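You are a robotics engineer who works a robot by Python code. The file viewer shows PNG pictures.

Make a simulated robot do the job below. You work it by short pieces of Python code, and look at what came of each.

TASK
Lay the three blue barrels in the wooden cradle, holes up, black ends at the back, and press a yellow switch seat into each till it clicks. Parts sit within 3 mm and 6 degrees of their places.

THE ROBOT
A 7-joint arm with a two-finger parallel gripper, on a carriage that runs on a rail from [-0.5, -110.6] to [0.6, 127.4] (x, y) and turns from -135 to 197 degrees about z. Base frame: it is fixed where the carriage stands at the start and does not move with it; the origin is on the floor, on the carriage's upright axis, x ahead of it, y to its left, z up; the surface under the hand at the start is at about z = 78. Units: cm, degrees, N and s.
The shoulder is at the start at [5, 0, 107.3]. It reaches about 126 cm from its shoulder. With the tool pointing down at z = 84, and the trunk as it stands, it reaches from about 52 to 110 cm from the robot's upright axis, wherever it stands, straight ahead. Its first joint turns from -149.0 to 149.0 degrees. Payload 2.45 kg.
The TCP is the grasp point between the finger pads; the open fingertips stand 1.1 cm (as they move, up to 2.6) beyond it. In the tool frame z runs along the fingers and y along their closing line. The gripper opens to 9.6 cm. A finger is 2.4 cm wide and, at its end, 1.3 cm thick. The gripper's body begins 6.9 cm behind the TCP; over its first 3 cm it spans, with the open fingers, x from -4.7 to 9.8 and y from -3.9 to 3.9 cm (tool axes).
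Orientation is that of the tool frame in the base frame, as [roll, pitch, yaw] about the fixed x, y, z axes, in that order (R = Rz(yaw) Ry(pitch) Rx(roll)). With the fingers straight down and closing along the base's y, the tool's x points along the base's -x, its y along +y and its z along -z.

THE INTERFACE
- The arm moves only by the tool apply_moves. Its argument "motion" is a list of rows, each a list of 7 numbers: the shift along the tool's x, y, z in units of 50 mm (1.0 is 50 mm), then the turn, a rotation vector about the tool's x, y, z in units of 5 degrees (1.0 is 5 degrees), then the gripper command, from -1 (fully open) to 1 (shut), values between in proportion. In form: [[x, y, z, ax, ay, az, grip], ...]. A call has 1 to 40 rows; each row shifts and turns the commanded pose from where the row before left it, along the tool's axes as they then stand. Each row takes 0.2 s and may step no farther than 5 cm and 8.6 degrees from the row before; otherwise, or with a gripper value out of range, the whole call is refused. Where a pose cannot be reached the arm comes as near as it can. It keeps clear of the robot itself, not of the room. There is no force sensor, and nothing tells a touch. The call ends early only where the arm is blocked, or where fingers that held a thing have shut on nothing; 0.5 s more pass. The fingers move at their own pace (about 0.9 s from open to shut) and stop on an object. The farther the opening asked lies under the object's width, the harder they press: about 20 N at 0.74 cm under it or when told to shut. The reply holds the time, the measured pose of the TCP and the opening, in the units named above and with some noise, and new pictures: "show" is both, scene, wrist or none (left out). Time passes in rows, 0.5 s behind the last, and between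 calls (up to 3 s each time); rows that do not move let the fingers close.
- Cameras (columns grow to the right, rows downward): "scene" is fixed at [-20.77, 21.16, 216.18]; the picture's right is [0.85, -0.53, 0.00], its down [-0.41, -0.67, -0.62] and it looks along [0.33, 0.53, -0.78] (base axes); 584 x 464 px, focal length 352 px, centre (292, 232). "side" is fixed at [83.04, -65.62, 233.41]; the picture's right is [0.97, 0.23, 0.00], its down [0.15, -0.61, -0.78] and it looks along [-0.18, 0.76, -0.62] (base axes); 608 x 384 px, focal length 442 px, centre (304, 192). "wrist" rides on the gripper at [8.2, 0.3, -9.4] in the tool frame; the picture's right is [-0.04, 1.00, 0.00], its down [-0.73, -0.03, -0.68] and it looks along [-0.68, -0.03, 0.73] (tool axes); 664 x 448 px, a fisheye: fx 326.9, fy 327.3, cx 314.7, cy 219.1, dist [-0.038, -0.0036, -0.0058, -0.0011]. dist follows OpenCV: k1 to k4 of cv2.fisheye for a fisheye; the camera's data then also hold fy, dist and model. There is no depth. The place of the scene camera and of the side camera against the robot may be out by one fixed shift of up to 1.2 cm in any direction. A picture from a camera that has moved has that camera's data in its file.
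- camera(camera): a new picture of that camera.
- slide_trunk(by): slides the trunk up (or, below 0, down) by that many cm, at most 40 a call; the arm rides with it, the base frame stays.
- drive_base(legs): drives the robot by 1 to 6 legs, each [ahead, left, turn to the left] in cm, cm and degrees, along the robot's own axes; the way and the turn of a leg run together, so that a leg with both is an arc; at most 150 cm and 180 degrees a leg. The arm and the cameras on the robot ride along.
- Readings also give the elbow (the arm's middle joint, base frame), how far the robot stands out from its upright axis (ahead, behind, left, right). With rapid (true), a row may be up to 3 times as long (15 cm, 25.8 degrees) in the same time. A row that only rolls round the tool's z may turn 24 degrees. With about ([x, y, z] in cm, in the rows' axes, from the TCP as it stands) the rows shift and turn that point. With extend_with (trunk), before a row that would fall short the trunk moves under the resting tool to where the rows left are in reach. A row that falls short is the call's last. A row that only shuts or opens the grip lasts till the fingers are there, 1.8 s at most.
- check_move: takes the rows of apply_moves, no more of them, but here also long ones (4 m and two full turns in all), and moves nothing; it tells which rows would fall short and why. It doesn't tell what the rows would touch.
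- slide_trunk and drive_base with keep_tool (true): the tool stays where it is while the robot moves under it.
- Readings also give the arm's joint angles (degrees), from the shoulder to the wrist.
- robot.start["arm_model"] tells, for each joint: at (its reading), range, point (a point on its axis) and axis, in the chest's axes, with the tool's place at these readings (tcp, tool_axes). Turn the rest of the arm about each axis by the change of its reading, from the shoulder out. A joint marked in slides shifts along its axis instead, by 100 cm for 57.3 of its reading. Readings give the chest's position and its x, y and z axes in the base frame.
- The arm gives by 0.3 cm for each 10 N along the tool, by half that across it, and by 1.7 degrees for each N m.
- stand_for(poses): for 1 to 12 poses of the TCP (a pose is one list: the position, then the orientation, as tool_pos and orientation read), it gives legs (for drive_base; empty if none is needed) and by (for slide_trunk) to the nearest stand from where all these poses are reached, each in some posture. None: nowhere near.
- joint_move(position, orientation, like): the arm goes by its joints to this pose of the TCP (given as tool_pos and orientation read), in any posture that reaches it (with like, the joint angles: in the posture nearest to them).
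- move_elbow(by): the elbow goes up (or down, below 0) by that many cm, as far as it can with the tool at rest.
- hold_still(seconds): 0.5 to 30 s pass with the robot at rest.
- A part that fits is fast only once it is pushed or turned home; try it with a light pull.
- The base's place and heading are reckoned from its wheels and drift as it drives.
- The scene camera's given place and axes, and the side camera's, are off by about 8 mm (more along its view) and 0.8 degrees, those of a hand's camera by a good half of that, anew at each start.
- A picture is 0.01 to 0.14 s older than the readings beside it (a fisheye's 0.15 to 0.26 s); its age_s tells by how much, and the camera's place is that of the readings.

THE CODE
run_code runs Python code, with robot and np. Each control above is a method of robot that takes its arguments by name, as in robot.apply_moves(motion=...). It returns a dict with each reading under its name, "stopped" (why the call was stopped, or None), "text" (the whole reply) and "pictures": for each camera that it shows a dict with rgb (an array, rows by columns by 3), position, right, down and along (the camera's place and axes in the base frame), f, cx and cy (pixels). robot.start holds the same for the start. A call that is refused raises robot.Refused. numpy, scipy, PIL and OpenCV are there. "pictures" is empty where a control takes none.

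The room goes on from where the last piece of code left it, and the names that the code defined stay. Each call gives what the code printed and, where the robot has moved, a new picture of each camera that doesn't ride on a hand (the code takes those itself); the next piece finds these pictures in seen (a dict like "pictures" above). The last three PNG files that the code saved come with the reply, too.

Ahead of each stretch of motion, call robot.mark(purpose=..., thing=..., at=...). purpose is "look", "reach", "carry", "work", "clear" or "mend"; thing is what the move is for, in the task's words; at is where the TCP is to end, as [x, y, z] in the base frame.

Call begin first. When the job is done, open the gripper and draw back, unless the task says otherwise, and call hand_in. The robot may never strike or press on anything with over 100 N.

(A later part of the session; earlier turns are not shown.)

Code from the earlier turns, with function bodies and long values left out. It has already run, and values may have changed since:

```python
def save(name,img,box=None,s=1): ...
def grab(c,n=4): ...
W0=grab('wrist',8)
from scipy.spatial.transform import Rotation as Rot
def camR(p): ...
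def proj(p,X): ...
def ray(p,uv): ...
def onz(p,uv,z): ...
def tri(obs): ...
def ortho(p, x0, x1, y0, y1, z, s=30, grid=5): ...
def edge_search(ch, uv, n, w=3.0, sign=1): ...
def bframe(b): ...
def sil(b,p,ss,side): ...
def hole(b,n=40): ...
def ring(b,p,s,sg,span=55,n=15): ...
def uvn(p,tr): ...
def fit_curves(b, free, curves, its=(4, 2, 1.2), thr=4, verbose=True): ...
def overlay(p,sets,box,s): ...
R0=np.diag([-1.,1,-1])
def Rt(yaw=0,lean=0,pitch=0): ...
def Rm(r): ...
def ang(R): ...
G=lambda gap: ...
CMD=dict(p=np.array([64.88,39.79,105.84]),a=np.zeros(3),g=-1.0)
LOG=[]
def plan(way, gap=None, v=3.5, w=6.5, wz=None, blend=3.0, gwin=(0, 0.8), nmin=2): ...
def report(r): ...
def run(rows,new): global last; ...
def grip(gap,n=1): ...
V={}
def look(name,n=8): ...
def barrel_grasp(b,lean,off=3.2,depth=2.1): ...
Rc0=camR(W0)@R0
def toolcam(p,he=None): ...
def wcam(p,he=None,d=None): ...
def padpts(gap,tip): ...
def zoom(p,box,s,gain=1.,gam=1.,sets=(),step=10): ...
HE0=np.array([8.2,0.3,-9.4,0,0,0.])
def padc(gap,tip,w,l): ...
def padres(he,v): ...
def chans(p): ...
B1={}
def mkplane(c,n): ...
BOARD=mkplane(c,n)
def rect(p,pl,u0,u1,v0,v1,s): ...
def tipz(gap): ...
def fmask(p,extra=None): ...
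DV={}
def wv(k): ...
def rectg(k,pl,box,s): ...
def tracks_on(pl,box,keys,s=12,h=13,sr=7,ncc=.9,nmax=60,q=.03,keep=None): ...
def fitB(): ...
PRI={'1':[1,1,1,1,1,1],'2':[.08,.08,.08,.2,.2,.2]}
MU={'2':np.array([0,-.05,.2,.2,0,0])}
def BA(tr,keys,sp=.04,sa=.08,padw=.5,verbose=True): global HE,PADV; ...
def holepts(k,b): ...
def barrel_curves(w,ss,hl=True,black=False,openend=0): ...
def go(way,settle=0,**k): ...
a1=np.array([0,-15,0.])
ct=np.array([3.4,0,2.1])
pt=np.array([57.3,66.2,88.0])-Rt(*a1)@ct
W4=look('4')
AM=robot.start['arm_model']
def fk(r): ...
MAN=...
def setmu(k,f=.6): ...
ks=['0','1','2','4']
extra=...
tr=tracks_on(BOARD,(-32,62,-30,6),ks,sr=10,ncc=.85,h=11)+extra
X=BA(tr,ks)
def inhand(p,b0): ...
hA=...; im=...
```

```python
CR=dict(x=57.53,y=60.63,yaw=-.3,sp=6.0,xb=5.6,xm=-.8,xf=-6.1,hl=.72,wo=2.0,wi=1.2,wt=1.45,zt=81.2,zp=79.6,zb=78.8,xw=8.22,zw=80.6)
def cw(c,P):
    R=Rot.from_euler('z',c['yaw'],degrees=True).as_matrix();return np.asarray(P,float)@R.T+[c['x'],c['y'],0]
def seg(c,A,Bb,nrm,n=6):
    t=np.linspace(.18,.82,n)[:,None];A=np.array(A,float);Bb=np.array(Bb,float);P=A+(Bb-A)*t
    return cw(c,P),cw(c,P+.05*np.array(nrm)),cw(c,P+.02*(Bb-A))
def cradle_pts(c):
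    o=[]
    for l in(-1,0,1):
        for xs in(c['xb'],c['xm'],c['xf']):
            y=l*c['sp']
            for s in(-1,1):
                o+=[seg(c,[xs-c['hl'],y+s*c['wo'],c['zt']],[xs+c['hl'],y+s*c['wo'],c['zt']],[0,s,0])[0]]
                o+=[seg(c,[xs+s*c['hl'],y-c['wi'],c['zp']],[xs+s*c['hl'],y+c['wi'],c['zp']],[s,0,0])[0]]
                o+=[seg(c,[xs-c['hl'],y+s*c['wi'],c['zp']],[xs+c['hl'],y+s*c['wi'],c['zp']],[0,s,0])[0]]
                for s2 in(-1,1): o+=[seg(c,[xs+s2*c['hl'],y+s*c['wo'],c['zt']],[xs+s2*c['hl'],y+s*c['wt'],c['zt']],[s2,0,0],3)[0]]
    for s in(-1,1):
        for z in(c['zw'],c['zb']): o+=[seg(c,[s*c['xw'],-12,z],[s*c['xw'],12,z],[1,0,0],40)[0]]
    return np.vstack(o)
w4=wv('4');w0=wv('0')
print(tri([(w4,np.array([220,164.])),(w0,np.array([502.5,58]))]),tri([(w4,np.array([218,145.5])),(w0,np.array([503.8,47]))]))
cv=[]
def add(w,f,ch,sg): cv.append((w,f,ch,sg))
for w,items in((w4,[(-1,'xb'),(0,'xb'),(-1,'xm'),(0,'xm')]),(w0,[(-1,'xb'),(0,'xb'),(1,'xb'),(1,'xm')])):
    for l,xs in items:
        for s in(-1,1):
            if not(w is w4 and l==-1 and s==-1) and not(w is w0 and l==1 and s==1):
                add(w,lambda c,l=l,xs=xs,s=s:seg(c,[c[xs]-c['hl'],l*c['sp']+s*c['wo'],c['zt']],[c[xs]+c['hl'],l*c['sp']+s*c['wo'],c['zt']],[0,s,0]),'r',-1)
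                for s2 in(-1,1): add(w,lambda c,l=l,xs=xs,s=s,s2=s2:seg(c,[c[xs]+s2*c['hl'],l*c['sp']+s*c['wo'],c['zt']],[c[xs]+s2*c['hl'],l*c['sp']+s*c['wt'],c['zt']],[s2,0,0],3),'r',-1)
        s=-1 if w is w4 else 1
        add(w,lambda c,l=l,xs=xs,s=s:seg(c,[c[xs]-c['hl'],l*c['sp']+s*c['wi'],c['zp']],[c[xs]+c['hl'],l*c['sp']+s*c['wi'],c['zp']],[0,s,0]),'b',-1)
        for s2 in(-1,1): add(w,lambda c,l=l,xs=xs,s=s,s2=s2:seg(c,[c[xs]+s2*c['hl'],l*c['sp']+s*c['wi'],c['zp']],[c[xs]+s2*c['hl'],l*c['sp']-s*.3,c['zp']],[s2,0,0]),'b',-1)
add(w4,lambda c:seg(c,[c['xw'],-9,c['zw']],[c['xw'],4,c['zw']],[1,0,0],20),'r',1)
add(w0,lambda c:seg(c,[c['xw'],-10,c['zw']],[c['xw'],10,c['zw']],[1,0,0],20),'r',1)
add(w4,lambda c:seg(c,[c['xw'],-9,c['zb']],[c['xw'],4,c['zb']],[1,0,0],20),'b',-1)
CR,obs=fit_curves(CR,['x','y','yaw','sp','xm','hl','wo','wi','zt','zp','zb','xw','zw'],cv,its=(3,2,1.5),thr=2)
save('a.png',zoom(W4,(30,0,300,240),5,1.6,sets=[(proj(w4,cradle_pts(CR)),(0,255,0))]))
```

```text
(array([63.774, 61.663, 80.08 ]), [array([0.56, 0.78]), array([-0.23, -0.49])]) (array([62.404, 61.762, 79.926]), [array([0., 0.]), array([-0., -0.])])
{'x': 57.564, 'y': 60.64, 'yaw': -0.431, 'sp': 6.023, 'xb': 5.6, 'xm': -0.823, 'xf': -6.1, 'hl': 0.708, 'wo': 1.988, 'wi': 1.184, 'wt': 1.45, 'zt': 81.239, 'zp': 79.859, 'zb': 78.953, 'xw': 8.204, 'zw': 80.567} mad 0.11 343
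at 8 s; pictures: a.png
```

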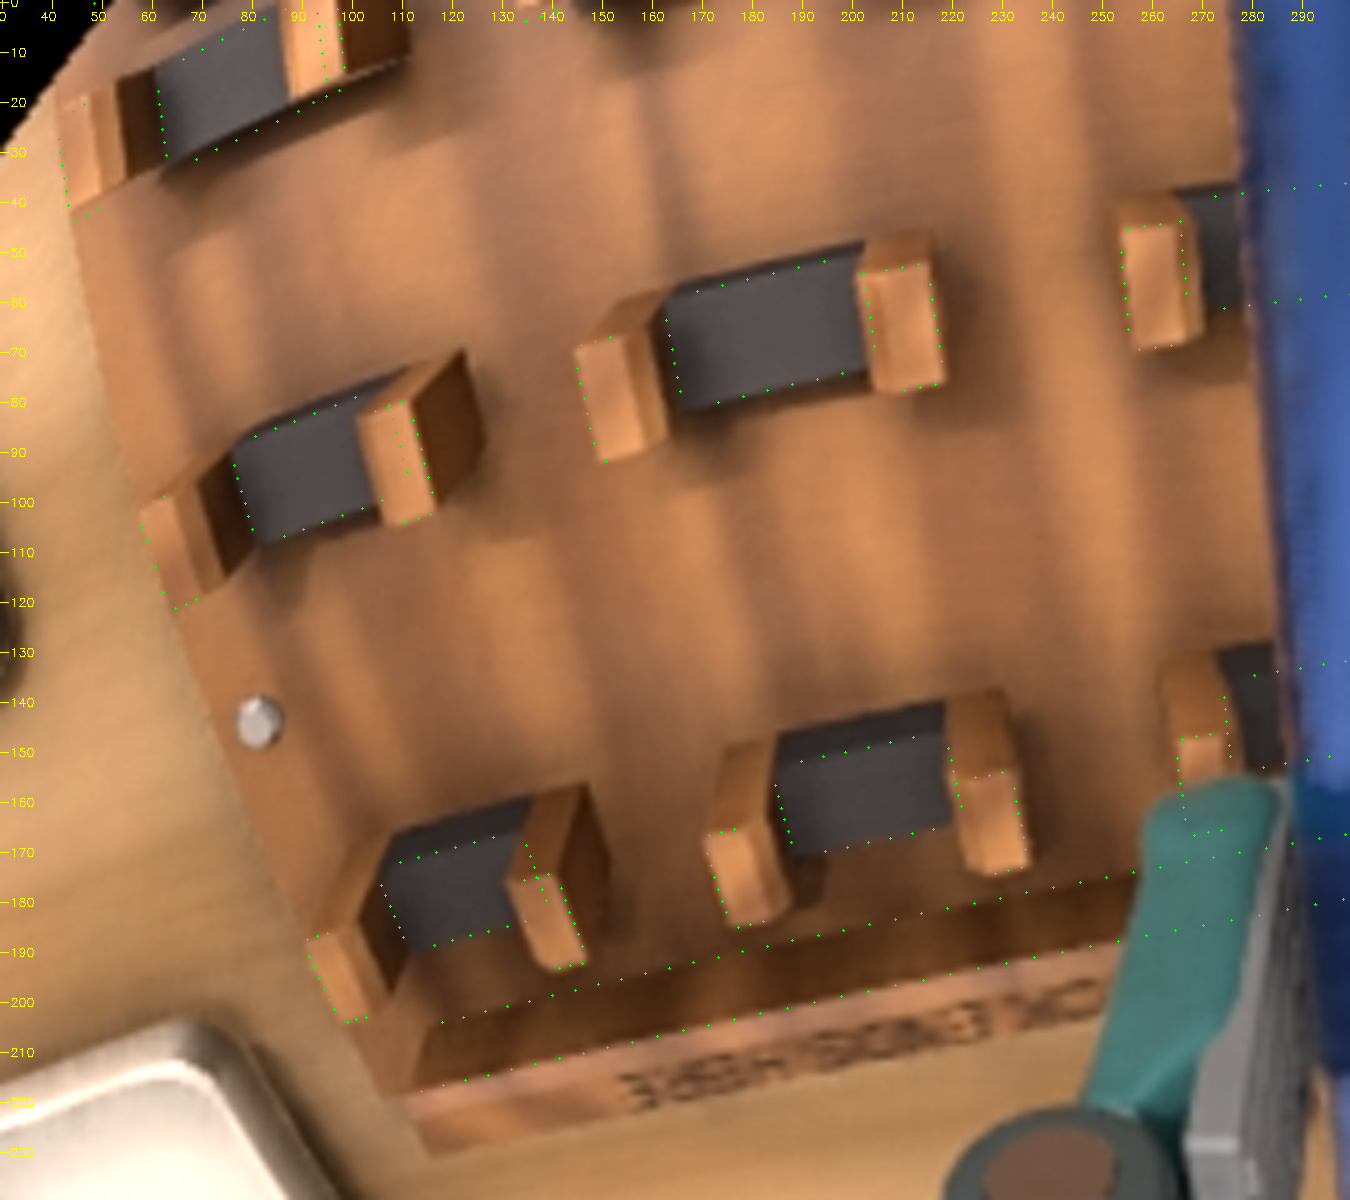

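```python
def place_pose(h,lane,dz=0,c=None):
    c=c or CR
    ch,Rh=bframe(h);Rb=Rot.from_euler('z',c['yaw'],degrees=True).as_matrix()
    Ru=Rb@Rh.T;a=ang(Ru@R0);return cw(c,[0,lane*c['sp'],c['zp']+1.1+dz])-Ru@ch,a
def cw(c,P):
    R=Rot.from_euler('z',c['yaw'],degrees=True).as_matrix();return np.asarray(P,float)@R.T+[c['x'],c['y'],c.get('dz',0)]
CR['dz']=0.
def cradle_curves(w,items,wall=None):
    cv=[]
    for l,xs in items:
        dy=w['position'][1]-(CR['y']+l*CR['sp'])
        for s in(-1,1):
            if l*s==1: continue
            cv.append((w,lambda c,l=l,xs=xs,s=s:seg(c,[c[xs]-c['hl'],l*c['sp']+s*c['wo'],c['zt']],[c[xs]+c['hl'],l*c['sp']+s*c['wo'],c['zt']],[0,s,0]),'r',-1))
            for s2 in(-1,1): cv.append((w,lambda c,l=l,xs=xs,s=s,s2=s2:seg(c,[c[xs]+s2*c['hl'],l*c['sp']+s*c['wo'],c['zt']],[c[xs]+s2*c['hl'],l*c['sp']+s*c['wt'],c['zt']],[s2,0,0],3),'r',-1))
        s=-np.sign(dy)
        cv.append((w,lambda c,l=l,xs=xs,s=s:seg(c,[c[xs]-c['hl'],l*c['sp']+s*c['wi'],c['zp']],[c[xs]+c['hl'],l*c['sp']+s*c['wi'],c['zp']],[0,s,0]),'b',-1))
        for s2 in(-1,1): cv.append((w,lambda c,l=l,xs=xs,s=s,s2=s2:seg(c,[c[xs]+s2*c['hl'],l*c['sp']+s*c['wi'],c['zp']],[c[xs]+s2*c['hl'],l*c['sp']-s*.3,c['zp']],[s2,0,0]),'b',-1))
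    if wall: cv.append((w,lambda c:seg(c,[c['xw'],wall[0],c['zw']],[c['xw'],wall[1],c['zw']],[1,0,0],15),'r',1))
    return cv
def rcam(k):
    setmu(k);d=MU[k].copy();d[:3]=0;return wcam(V[k],None,d)
hA['pitch']=0
pf,af=place_pose(hA,1);print(pf,af)
robot.mark(purpose='carry',thing='blue barrel to the left lane of the wooden cradle',at=[float(x) for x in pf])
go([(pf+[0,0,1.5],af)],v=2,settle=3)
W5=look('5');W5['held']=W4['held'];w=rcam('5')
c5,_=fit_curves(CR,['x','y','dz','yaw'],cradle_curves(w,[(-1,'xb'),(0,'xb'),(-1,'xm'),(0,'xm')],(-9,2)),its=(6,3,1.5),thr=2)
print([c5[k]-CR[k] for k in('x','y','dz','yaw')])
save('a.png',zoom(W5,(0,0,450,330),3,1.6,sets=[(proj(w,cradle_pts(c5)),(0,255,0))],step=50))
h,_=inhand(W5,hA)
```

```text
[60.967 66.207 82.97 ] [ -0.355 -11.857  -0.016]
t 10.0 pos [61.02, 66.34, 84.39] d [ 0.053  0.133 -0.08 ] ang [ -0.2 -12.   -0.3] cmd [ -0.355 -11.857  -0.016] gap 2.19 stopped None J [-47.9, 88.8, 9.4, 11.9, 7.9, -79.8, 47.3] chest [0.03, 0.06, 107.33]
5 cam in cmd tool [ 8.383  0.129 -9.325] [-0.036  0.999 -0.003] [-0.681 -0.022  0.732]
5 mu [-0.067  0.005 -0.071] [ 0.288 -0.178  0.16 ]
{'x': 57.661, 'y': 60.635, 'yaw': -0.384, 'sp': 6.023, 'xb': 5.6, 'xm': -0.823, 'xf': -6.1, 'hl': 0.708, 'wo': 1.988, 'wi': 1.184, 'wt': 1.45, 'zt': 81.239, 'zp': 79.859, 'zb': 78.953, 'xw': 8.204, 'zw': 80.567, 'dz': 0.038} mad 0.11 154
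[np.float64(0.09706979950106387), np.float64(-0.005605637183002443), np.float64(0.03817579246528148), np.float64(0.04717755522413297)]
{'z': -2.264, 'R': 1.1, 'L': 16.03, 'hx': -2.8, 'hl': 0.955, 'hw': 0.559, 'pitch': -1.196, 'x': -3.29, 'y': -0.002, 'yaw': -0.194, 'roll': 12.774} mad 0.3 139
at 10 s; pictures: scene, side, a.png
```

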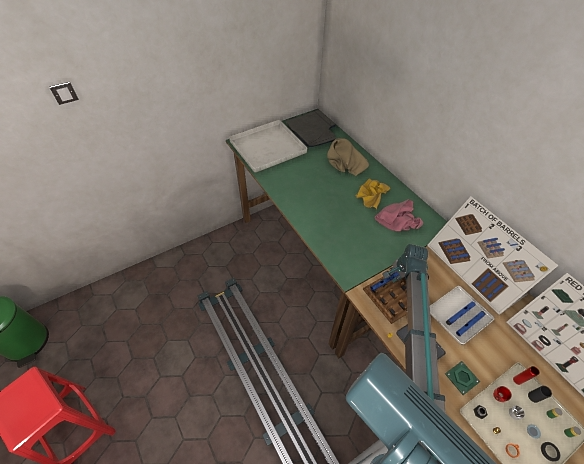

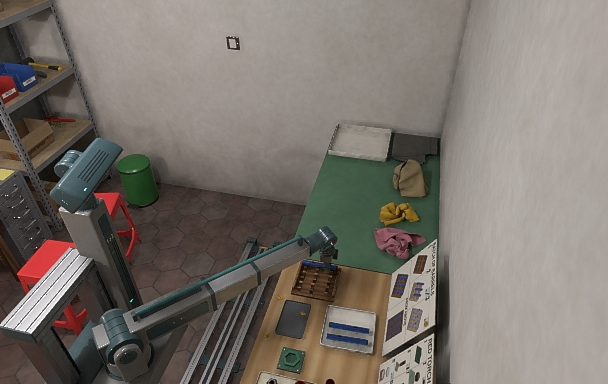

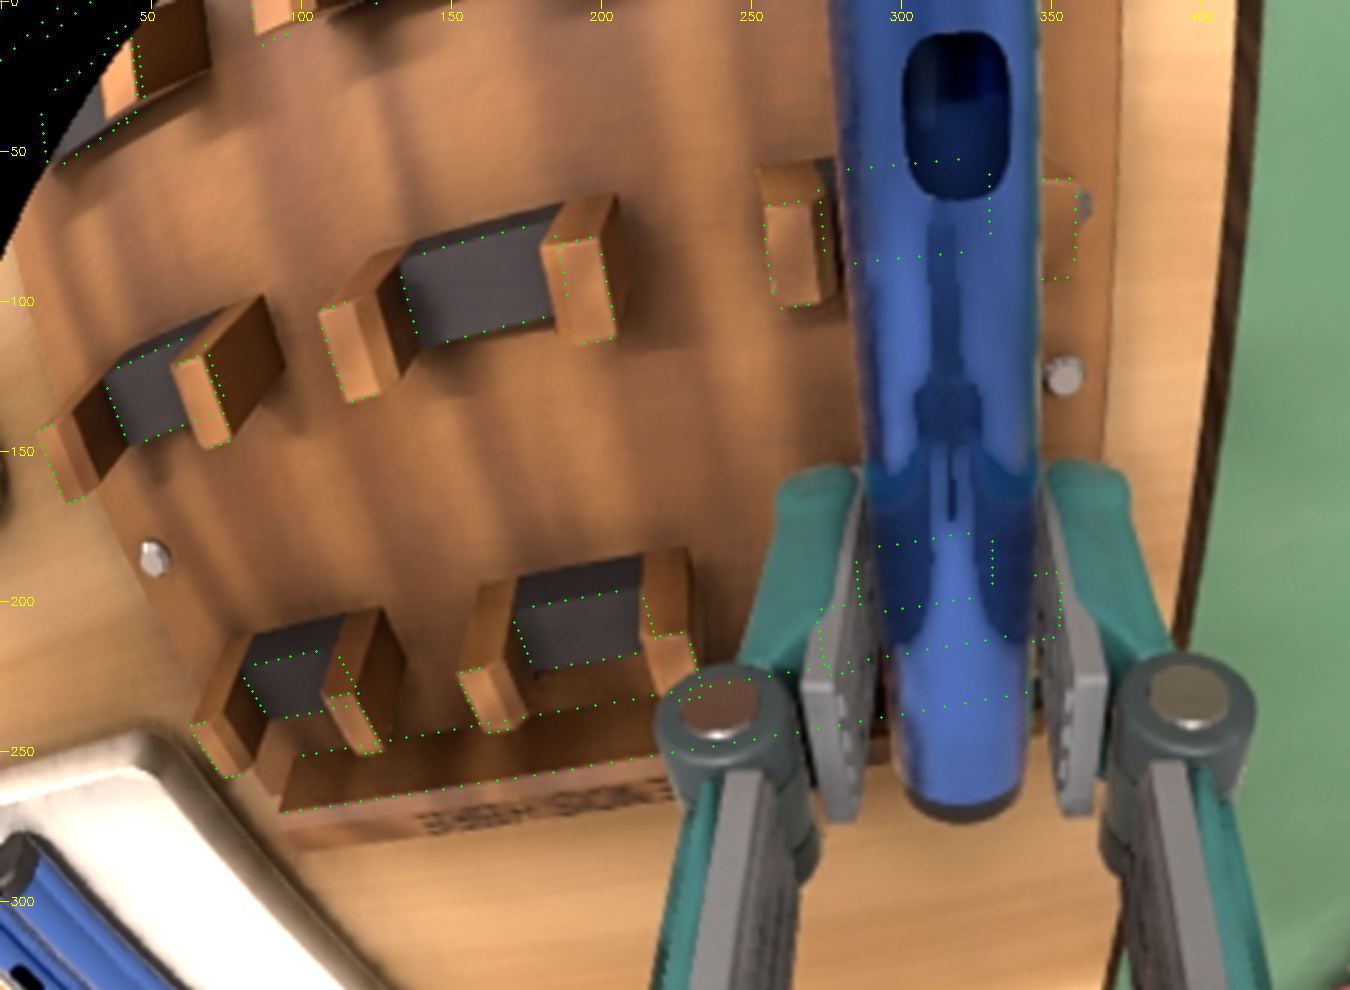

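```python
pf2=pf+[.05,0,.04]
go([(pf2,af)],v=.8,settle=2)
W6=look('6');W6['held']=W4['held'];w=rcam('6')
c6,_=fit_curves(c5,['x','y','dz','yaw'],cradle_curves(w,[(-1,'xb'),(0,'xb'),(-1,'xm'),(0,'xm')],(-9,2)),its=(6,3,1.5),thr=2,verbose=False)
print(np.array([c6[k]-CR[k] for k in('x','y','dz','yaw')]))
save('a.png',zoom(W6,(0,0,450,330),3,1.6,sets=[(proj(w,cradle_pts(c6)),(0,255,0))],step=50))
h,_=inhand(W6,hA)
```

```text
t 11.3 pos [60.96, 66.22, 83.1] d [-0.057  0.013  0.09 ] ang [ -0.2 -12.    0. ] cmd [ -0.355 -11.857  -0.016] gap 2.19 stopped None J [-47.8, 87.9, 9.5, 12.0, 8.2, -79.1, 47.1] chest [0.03, 0.04, 107.33]
6 cam in cmd tool [ 8.204  0.256 -9.584] [-0.037  0.999 -0.003] [-0.678 -0.022  0.735]
6 mu [-0.01   0.038  0.112] [0.303 0.059 0.191]
[ 0.053  0.002 -0.083  0.053]
{'z': -2.307, 'R': 1.1, 'L': 16.03, 'hx': -2.8, 'hl': 0.964, 'hw': 0.565, 'pitch': -1.556, 'x': -3.269, 'y': -0.002, 'yaw': 0.089, 'roll': 14.567} mad 0.37 151
at 11 s; pictures: scene, side, a.png
```

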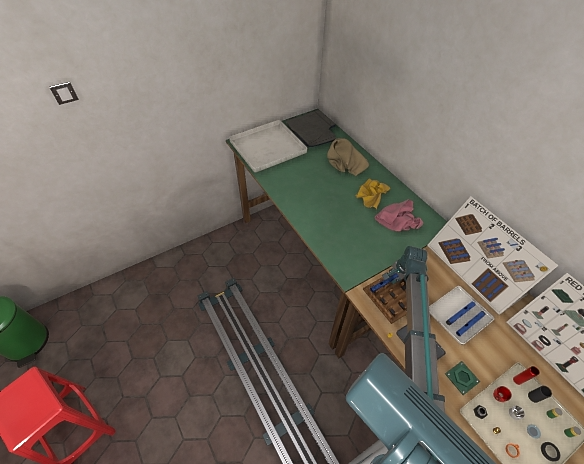

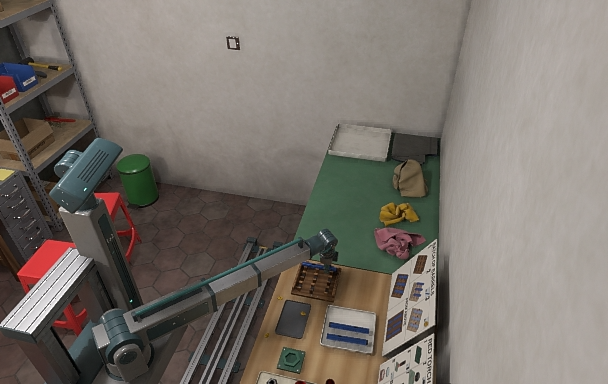

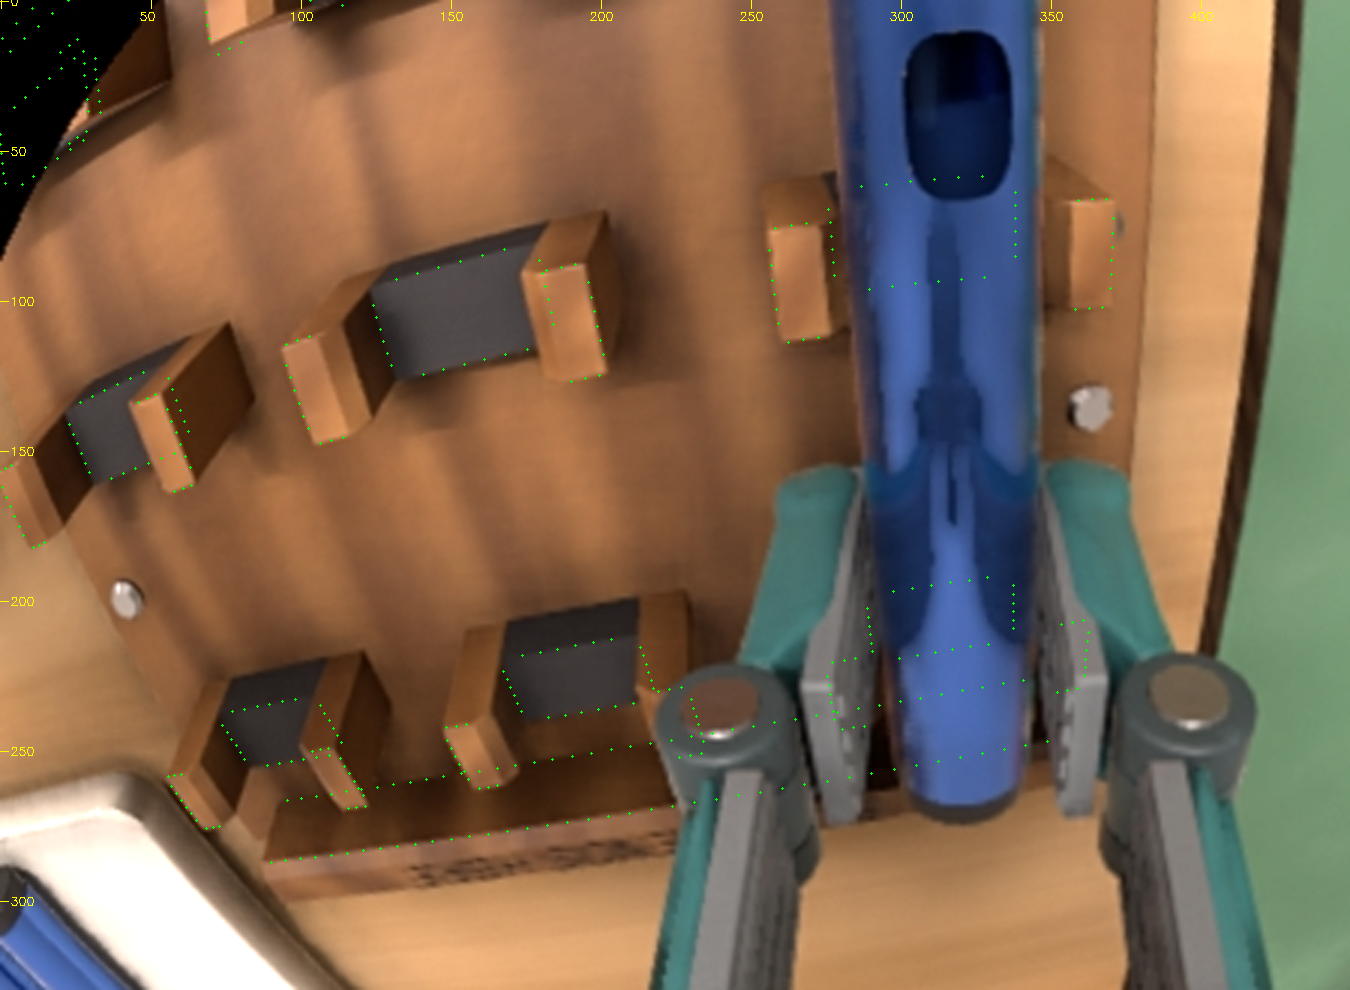

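```python
save('a.png',np.vstack([zoom(V[k],(262,25,362,50),12,2.0,.8) for k in('3','4','5','6')]))
def upright(p):
    t=toolcam(p);q=dict(t)
    for k in('position','right','down','along'): q[k]=R0@t[k]
    return q
for k in('3','4','5','6'):
    q=upright(V[k]);b,_=fit_curves(dict(hA,y=0,yaw=0),['x','roll','hl','hw'],[(q,hole,'b',1)])
print(proj(q,sil(b,q,[-2.8],1)[0]),proj(q,sil(b,q,[-2.8],-1)[0]))
```

```text
{'z': -2.056, 'R': 1.1, 'L': 16.03, 'hx': -2.8, 'hl': 0.931, 'hw': 0.539, 'pitch': 0.0, 'x': -3.364, 'y': 0.0, 'yaw': 0.0, 'roll': 12.812} mad 0.25 50
{'z': -2.056, 'R': 1.1, 'L': 16.03, 'hx': -2.8, 'hl': 0.934, 'hw': 0.541, 'pitch': 0.0, 'x': -3.359, 'y': 0.0, 'yaw': 0.0, 'roll': 12.92} mad 0.3 50
{'z': -2.056, 'R': 1.1, 'L': 16.03, 'hx': -2.8, 'hl': 0.934, 'hw': 0.545, 'pitch': 0.0, 'x': -3.359, 'y': 0.0, 'yaw': 0.0, 'roll': 13.072} mad 0.3 50
{'z': -2.056, 'R': 1.1, 'L': 16.03, 'hx': -2.8, 'hl': 0.937, 'hw': 0.545, 'pitch': 0.0, 'x': -3.357, 'y': 0.0, 'yaw': 0.0, 'roll': 13.923} mad 0.31 50
[[277.804  35.503]] [[345.897  32.883]]
at 11 s; pictures: a.png
```

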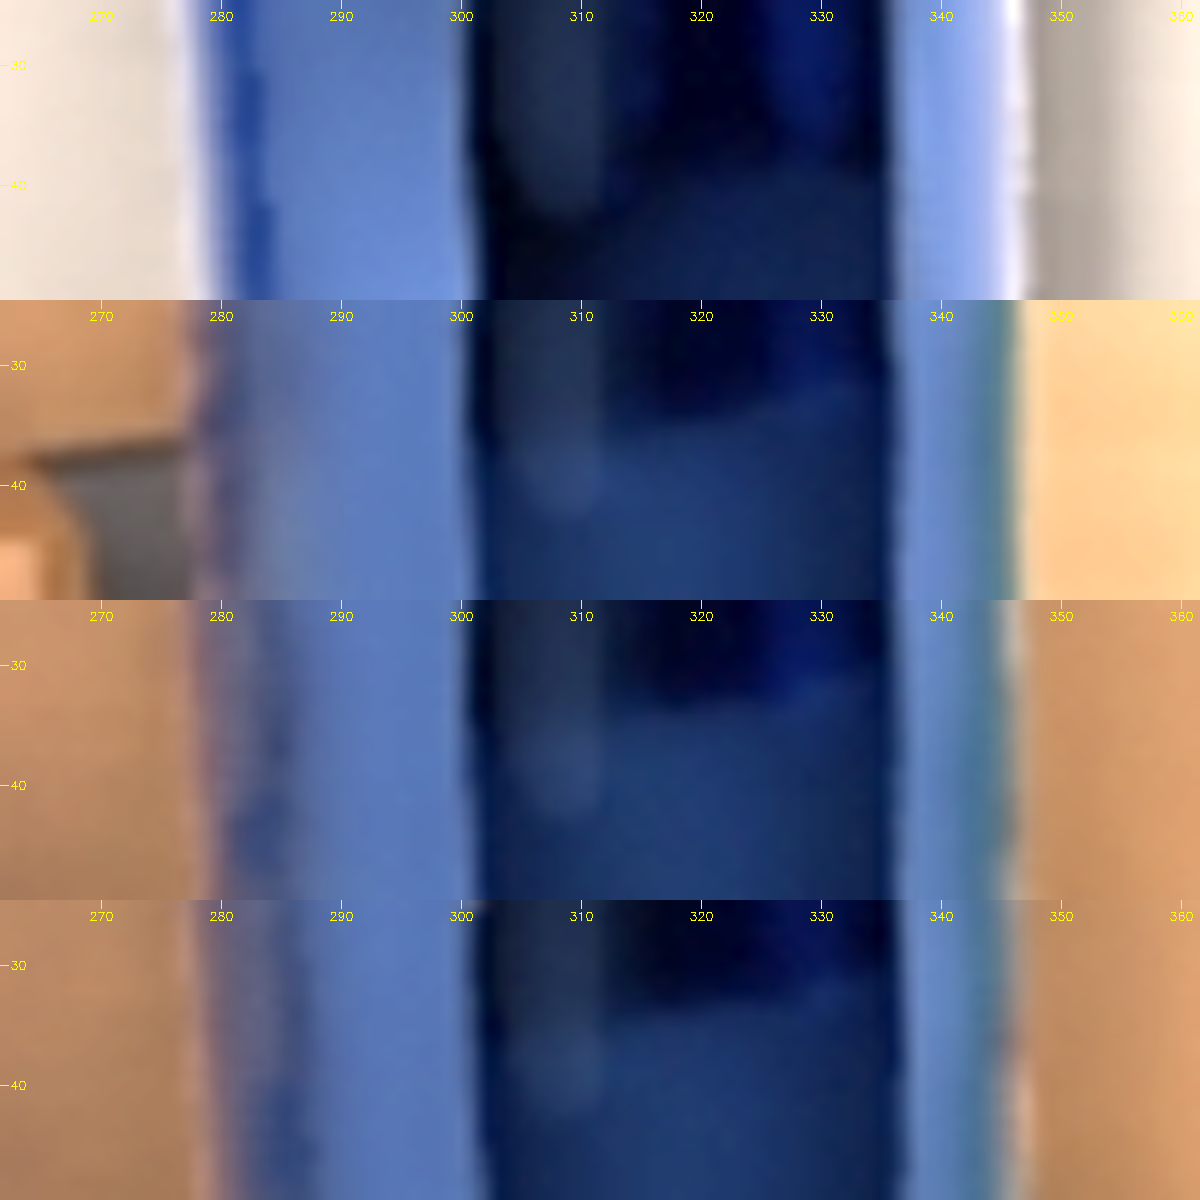

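```python
hA.update(y=0,yaw=0,roll=12.8)
p_,a_=place_pose(hA,1);p_=p_+[.05,-.02,-.04];print(p_-CMD['p'],a_)
rows,new=plan([(p_,a_)],nmin=1)
rows+=[[0,0,0,0,0,0,1.0],[0,0,0,0,0,0,G(3.3)]];new['g']=G(3.3)
run(rows,new)
W7=look('7');w=rcam('7')
c7,_=fit_curves(c6,['x','y','dz','yaw'],cradle_curves(w,[(-1,'xb'),(0,'xb'),(-1,'xm'),(0,'xm')],(-9,2)),its=(6,3,1.5),thr=2,verbose=False)
print(np.array([c7[k]-CR[k] for k in('x','y','dz','yaw')]))
def inlane(w,c,lane,R=1.12):
    p=cw(c,[0,lane*c['sp'],c['zp']+R]);return dict(hA,x=p[0],y=p[1],z=p[2],yaw=c['yaw'],roll=0,pitch=0,R=R)
b0=inlane(w,c7,1);b,_=fit_curves(b0,['x','roll','hl','hw'],[(w,hole,'b',1)],its=(6,3,2));print(b['x']-b0['x'])
ss=np.linspace(-4,8,30)
save('a.png',zoom(W7,(200,0,430,300),4,1.6,sets=[(proj(w,f[0]),(0,255,0)) for f in (sil(b,w,ss,1),sil(b,w,ss,-1),hole(b),ring(b,w,b['L']/2,1))],step=50))
```

```text
[-0.    -0.045 -0.086] [ -0.431 -12.8     0.   ]
t 12.6 pos [61.02, 66.1, 83.05] d [ 0.003 -0.062  0.126] ang [ -0.3 -12.7   0. ] cmd [ -0.431 -12.8     0.   ] gap 3.22 stopped None J [-47.6, 87.8, 9.4, 11.9, 8.7, -78.4, 46.8] chest [0.03, 0.05, 107.33]
7 cam in cmd tool [ 8.112  0.144 -9.541] [-0.037  0.999 -0.   ] [-0.678 -0.025  0.735]
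7 mu [ 0.046 -0.078  0.105] [0.119 0.051 0.182]
[ 0.003 -0.049  0.002 -0.009]
{'z': 80.981, 'R': 1.12, 'L': 16.03, 'hx': -2.8, 'hl': 0.944, 'hw': 0.545, 'pitch': 0.0, 'x': 57.632, 'y': 66.614, 'yaw': -0.44, 'roll': -0.392} mad 0.31 50
0.018522821498727637
at 13 s; pictures: scene, side, a.png
```

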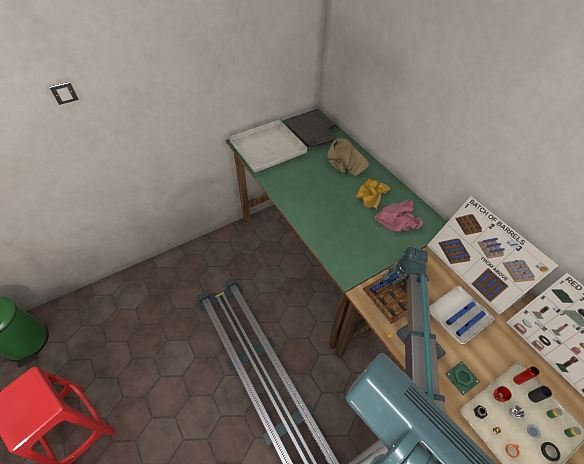

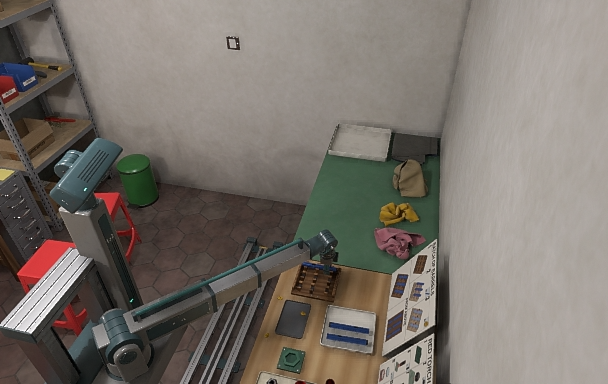

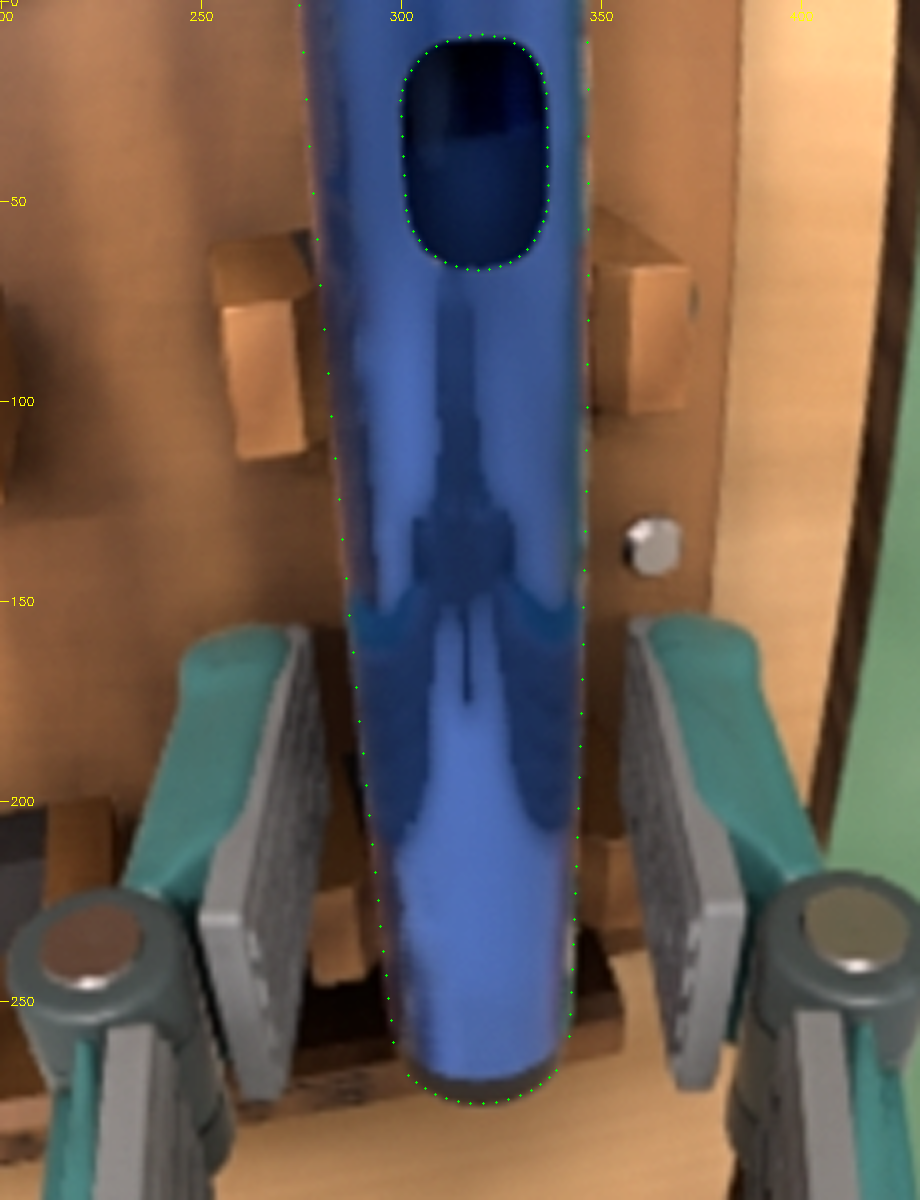

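```python
def mark(purpose,thing,at): robot.mark(purpose=purpose,thing=thing,at=[float(x) for x in at])
up=CMD['p']-4.0*Rt(*CMD['a'])[:,2]
mark('clear','blue barrel in the left lane of the cradle',up)
go([(up,CMD['a'])],v=2.5)
pg,ag=barrel_grasp(dict(B1['B'],z=79.37),-5,off=2.4,depth=2.1)
pre=pg-4.5*Rt(*ag)[:,2];print(pg,ag)
mid=(up+pre)/2+[0,0,3]
rows,new=plan([(mid,(CMD['a']+ag)/2),(pre,ag)],wz=8.3,blend=15);rows+=[[0,0,0,0,0,0,new['g']]]*3
print(len(rows),robot.check_move(motion=rows)['text'])
mark('reach','blue barrel (middle one in the tray)',pg)
run(rows,new)
W8=look('8');save('a.png',W8['rgb'],None,2)
```

```text
t 13.9 pos [61.09, 65.21, 86.88] d [ 0.08  -0.066  0.055] ang [ -0.3 -12.7   0. ] cmd [ -0.431 -12.8     0.   ] gap 3.22 stopped None J [-47.1, 90.4, 9.2, 11.7, 8.7, -81.1, 46.7] chest [0.03, 0.05, 107.33]
[72.772 39.434 81.462] [181.906  -5.      0.   ]
27 every row is in reach
t 19.4 pos [72.71, 39.84, 85.93] d [-0.049  0.014 -0.015] ang [-178.1   -5.1    0.1] cmd [181.906  -5.      0.   ] gap 3.22 stopped None J [-31.7, 90.1, 8.5, 10.7, -4.5, -92.6, -150.3] chest [0.03, 0.05, 107.33]
8 cam in cmd tool [ 8.256  0.49  -9.388] [-0.04   0.999 -0.002] [-0.678 -0.026  0.735]
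at 19 s; pictures: scene, side, a.png
```

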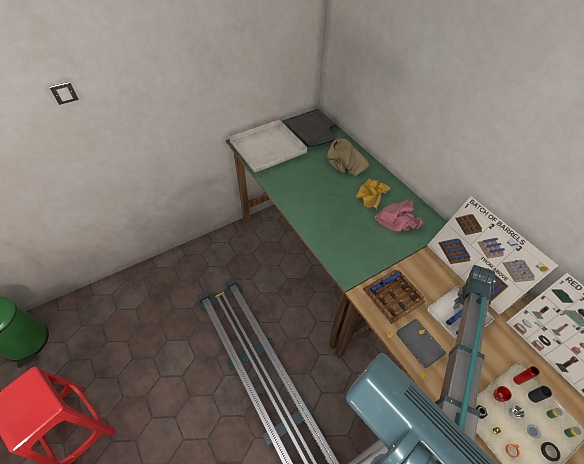

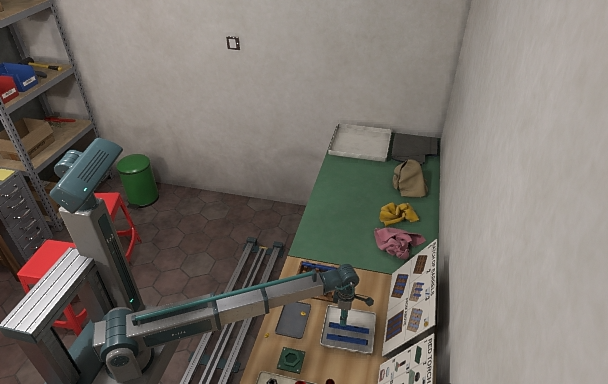

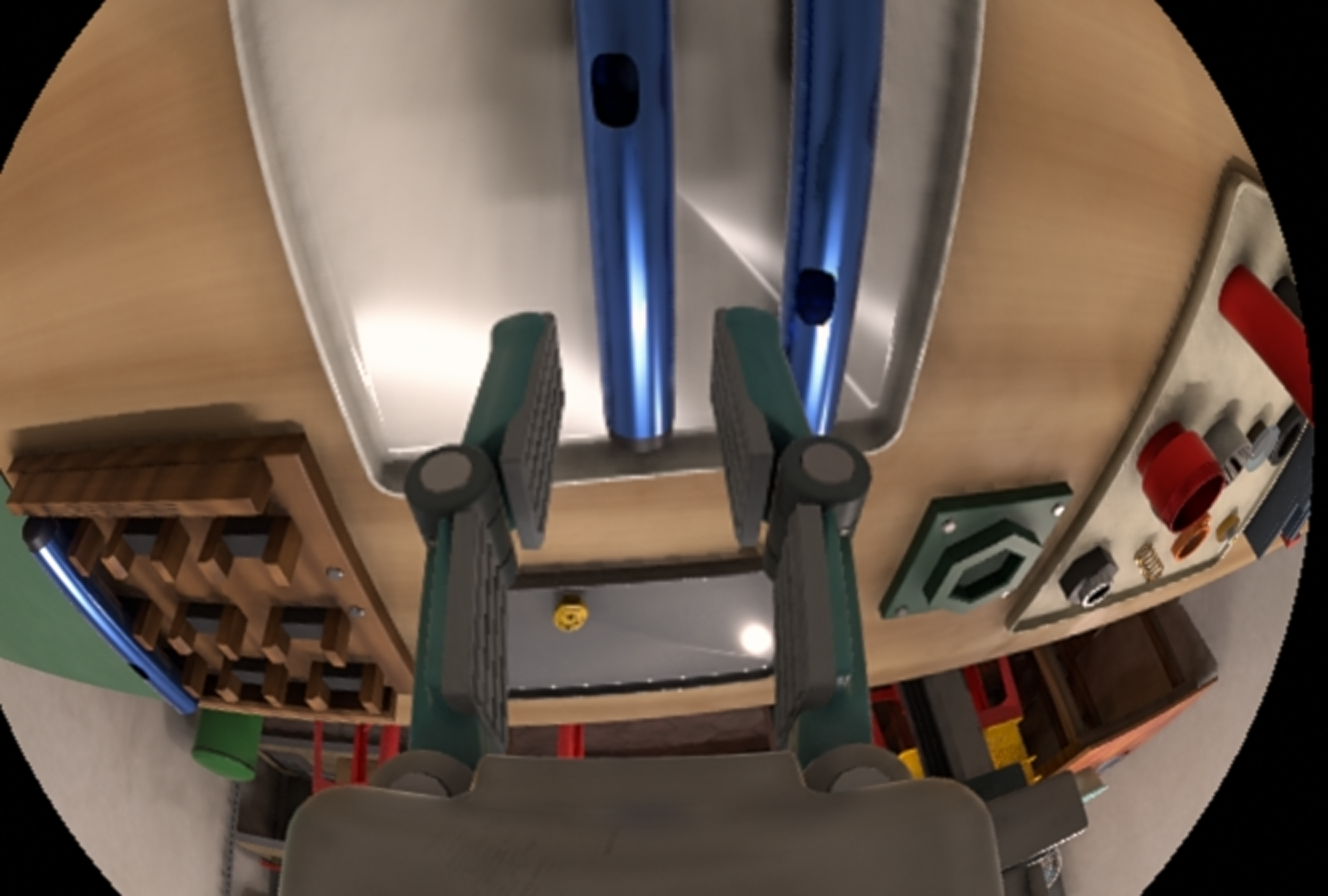

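```python
setmu('8');DV['8']=MU['8'].copy();w8=wv('8')
sets=[(proj(w8,cradle_pts(CR)),(0,255,0))]
for k in 'BC':
    b=dict(B1[k],R=1.11,hx=-2.8 if k=='C' else B1[k]['hx']);ss=np.linspace(-4,6,30)
    sets+=[(proj(w8,f[0]),(0,255,0)) for f in (sil(b,w8,ss,1),sil(b,w8,ss,-1),hole(b))]
save('a.png',zoom(W8,(0,0,460,380),3,1.3,sets=sets,step=50))
save('b.png',zoom(W8,(0,200,220,370),6,1.7))
save('c.png',zoom(W8,(265,288,305,325),20,1.2))
```

```text
8 mu [ 0.006 -0.055 -0.023] [-0.22  -0.112 -0.031]
at 19 s; pictures: a.png, b.png, c.png
```

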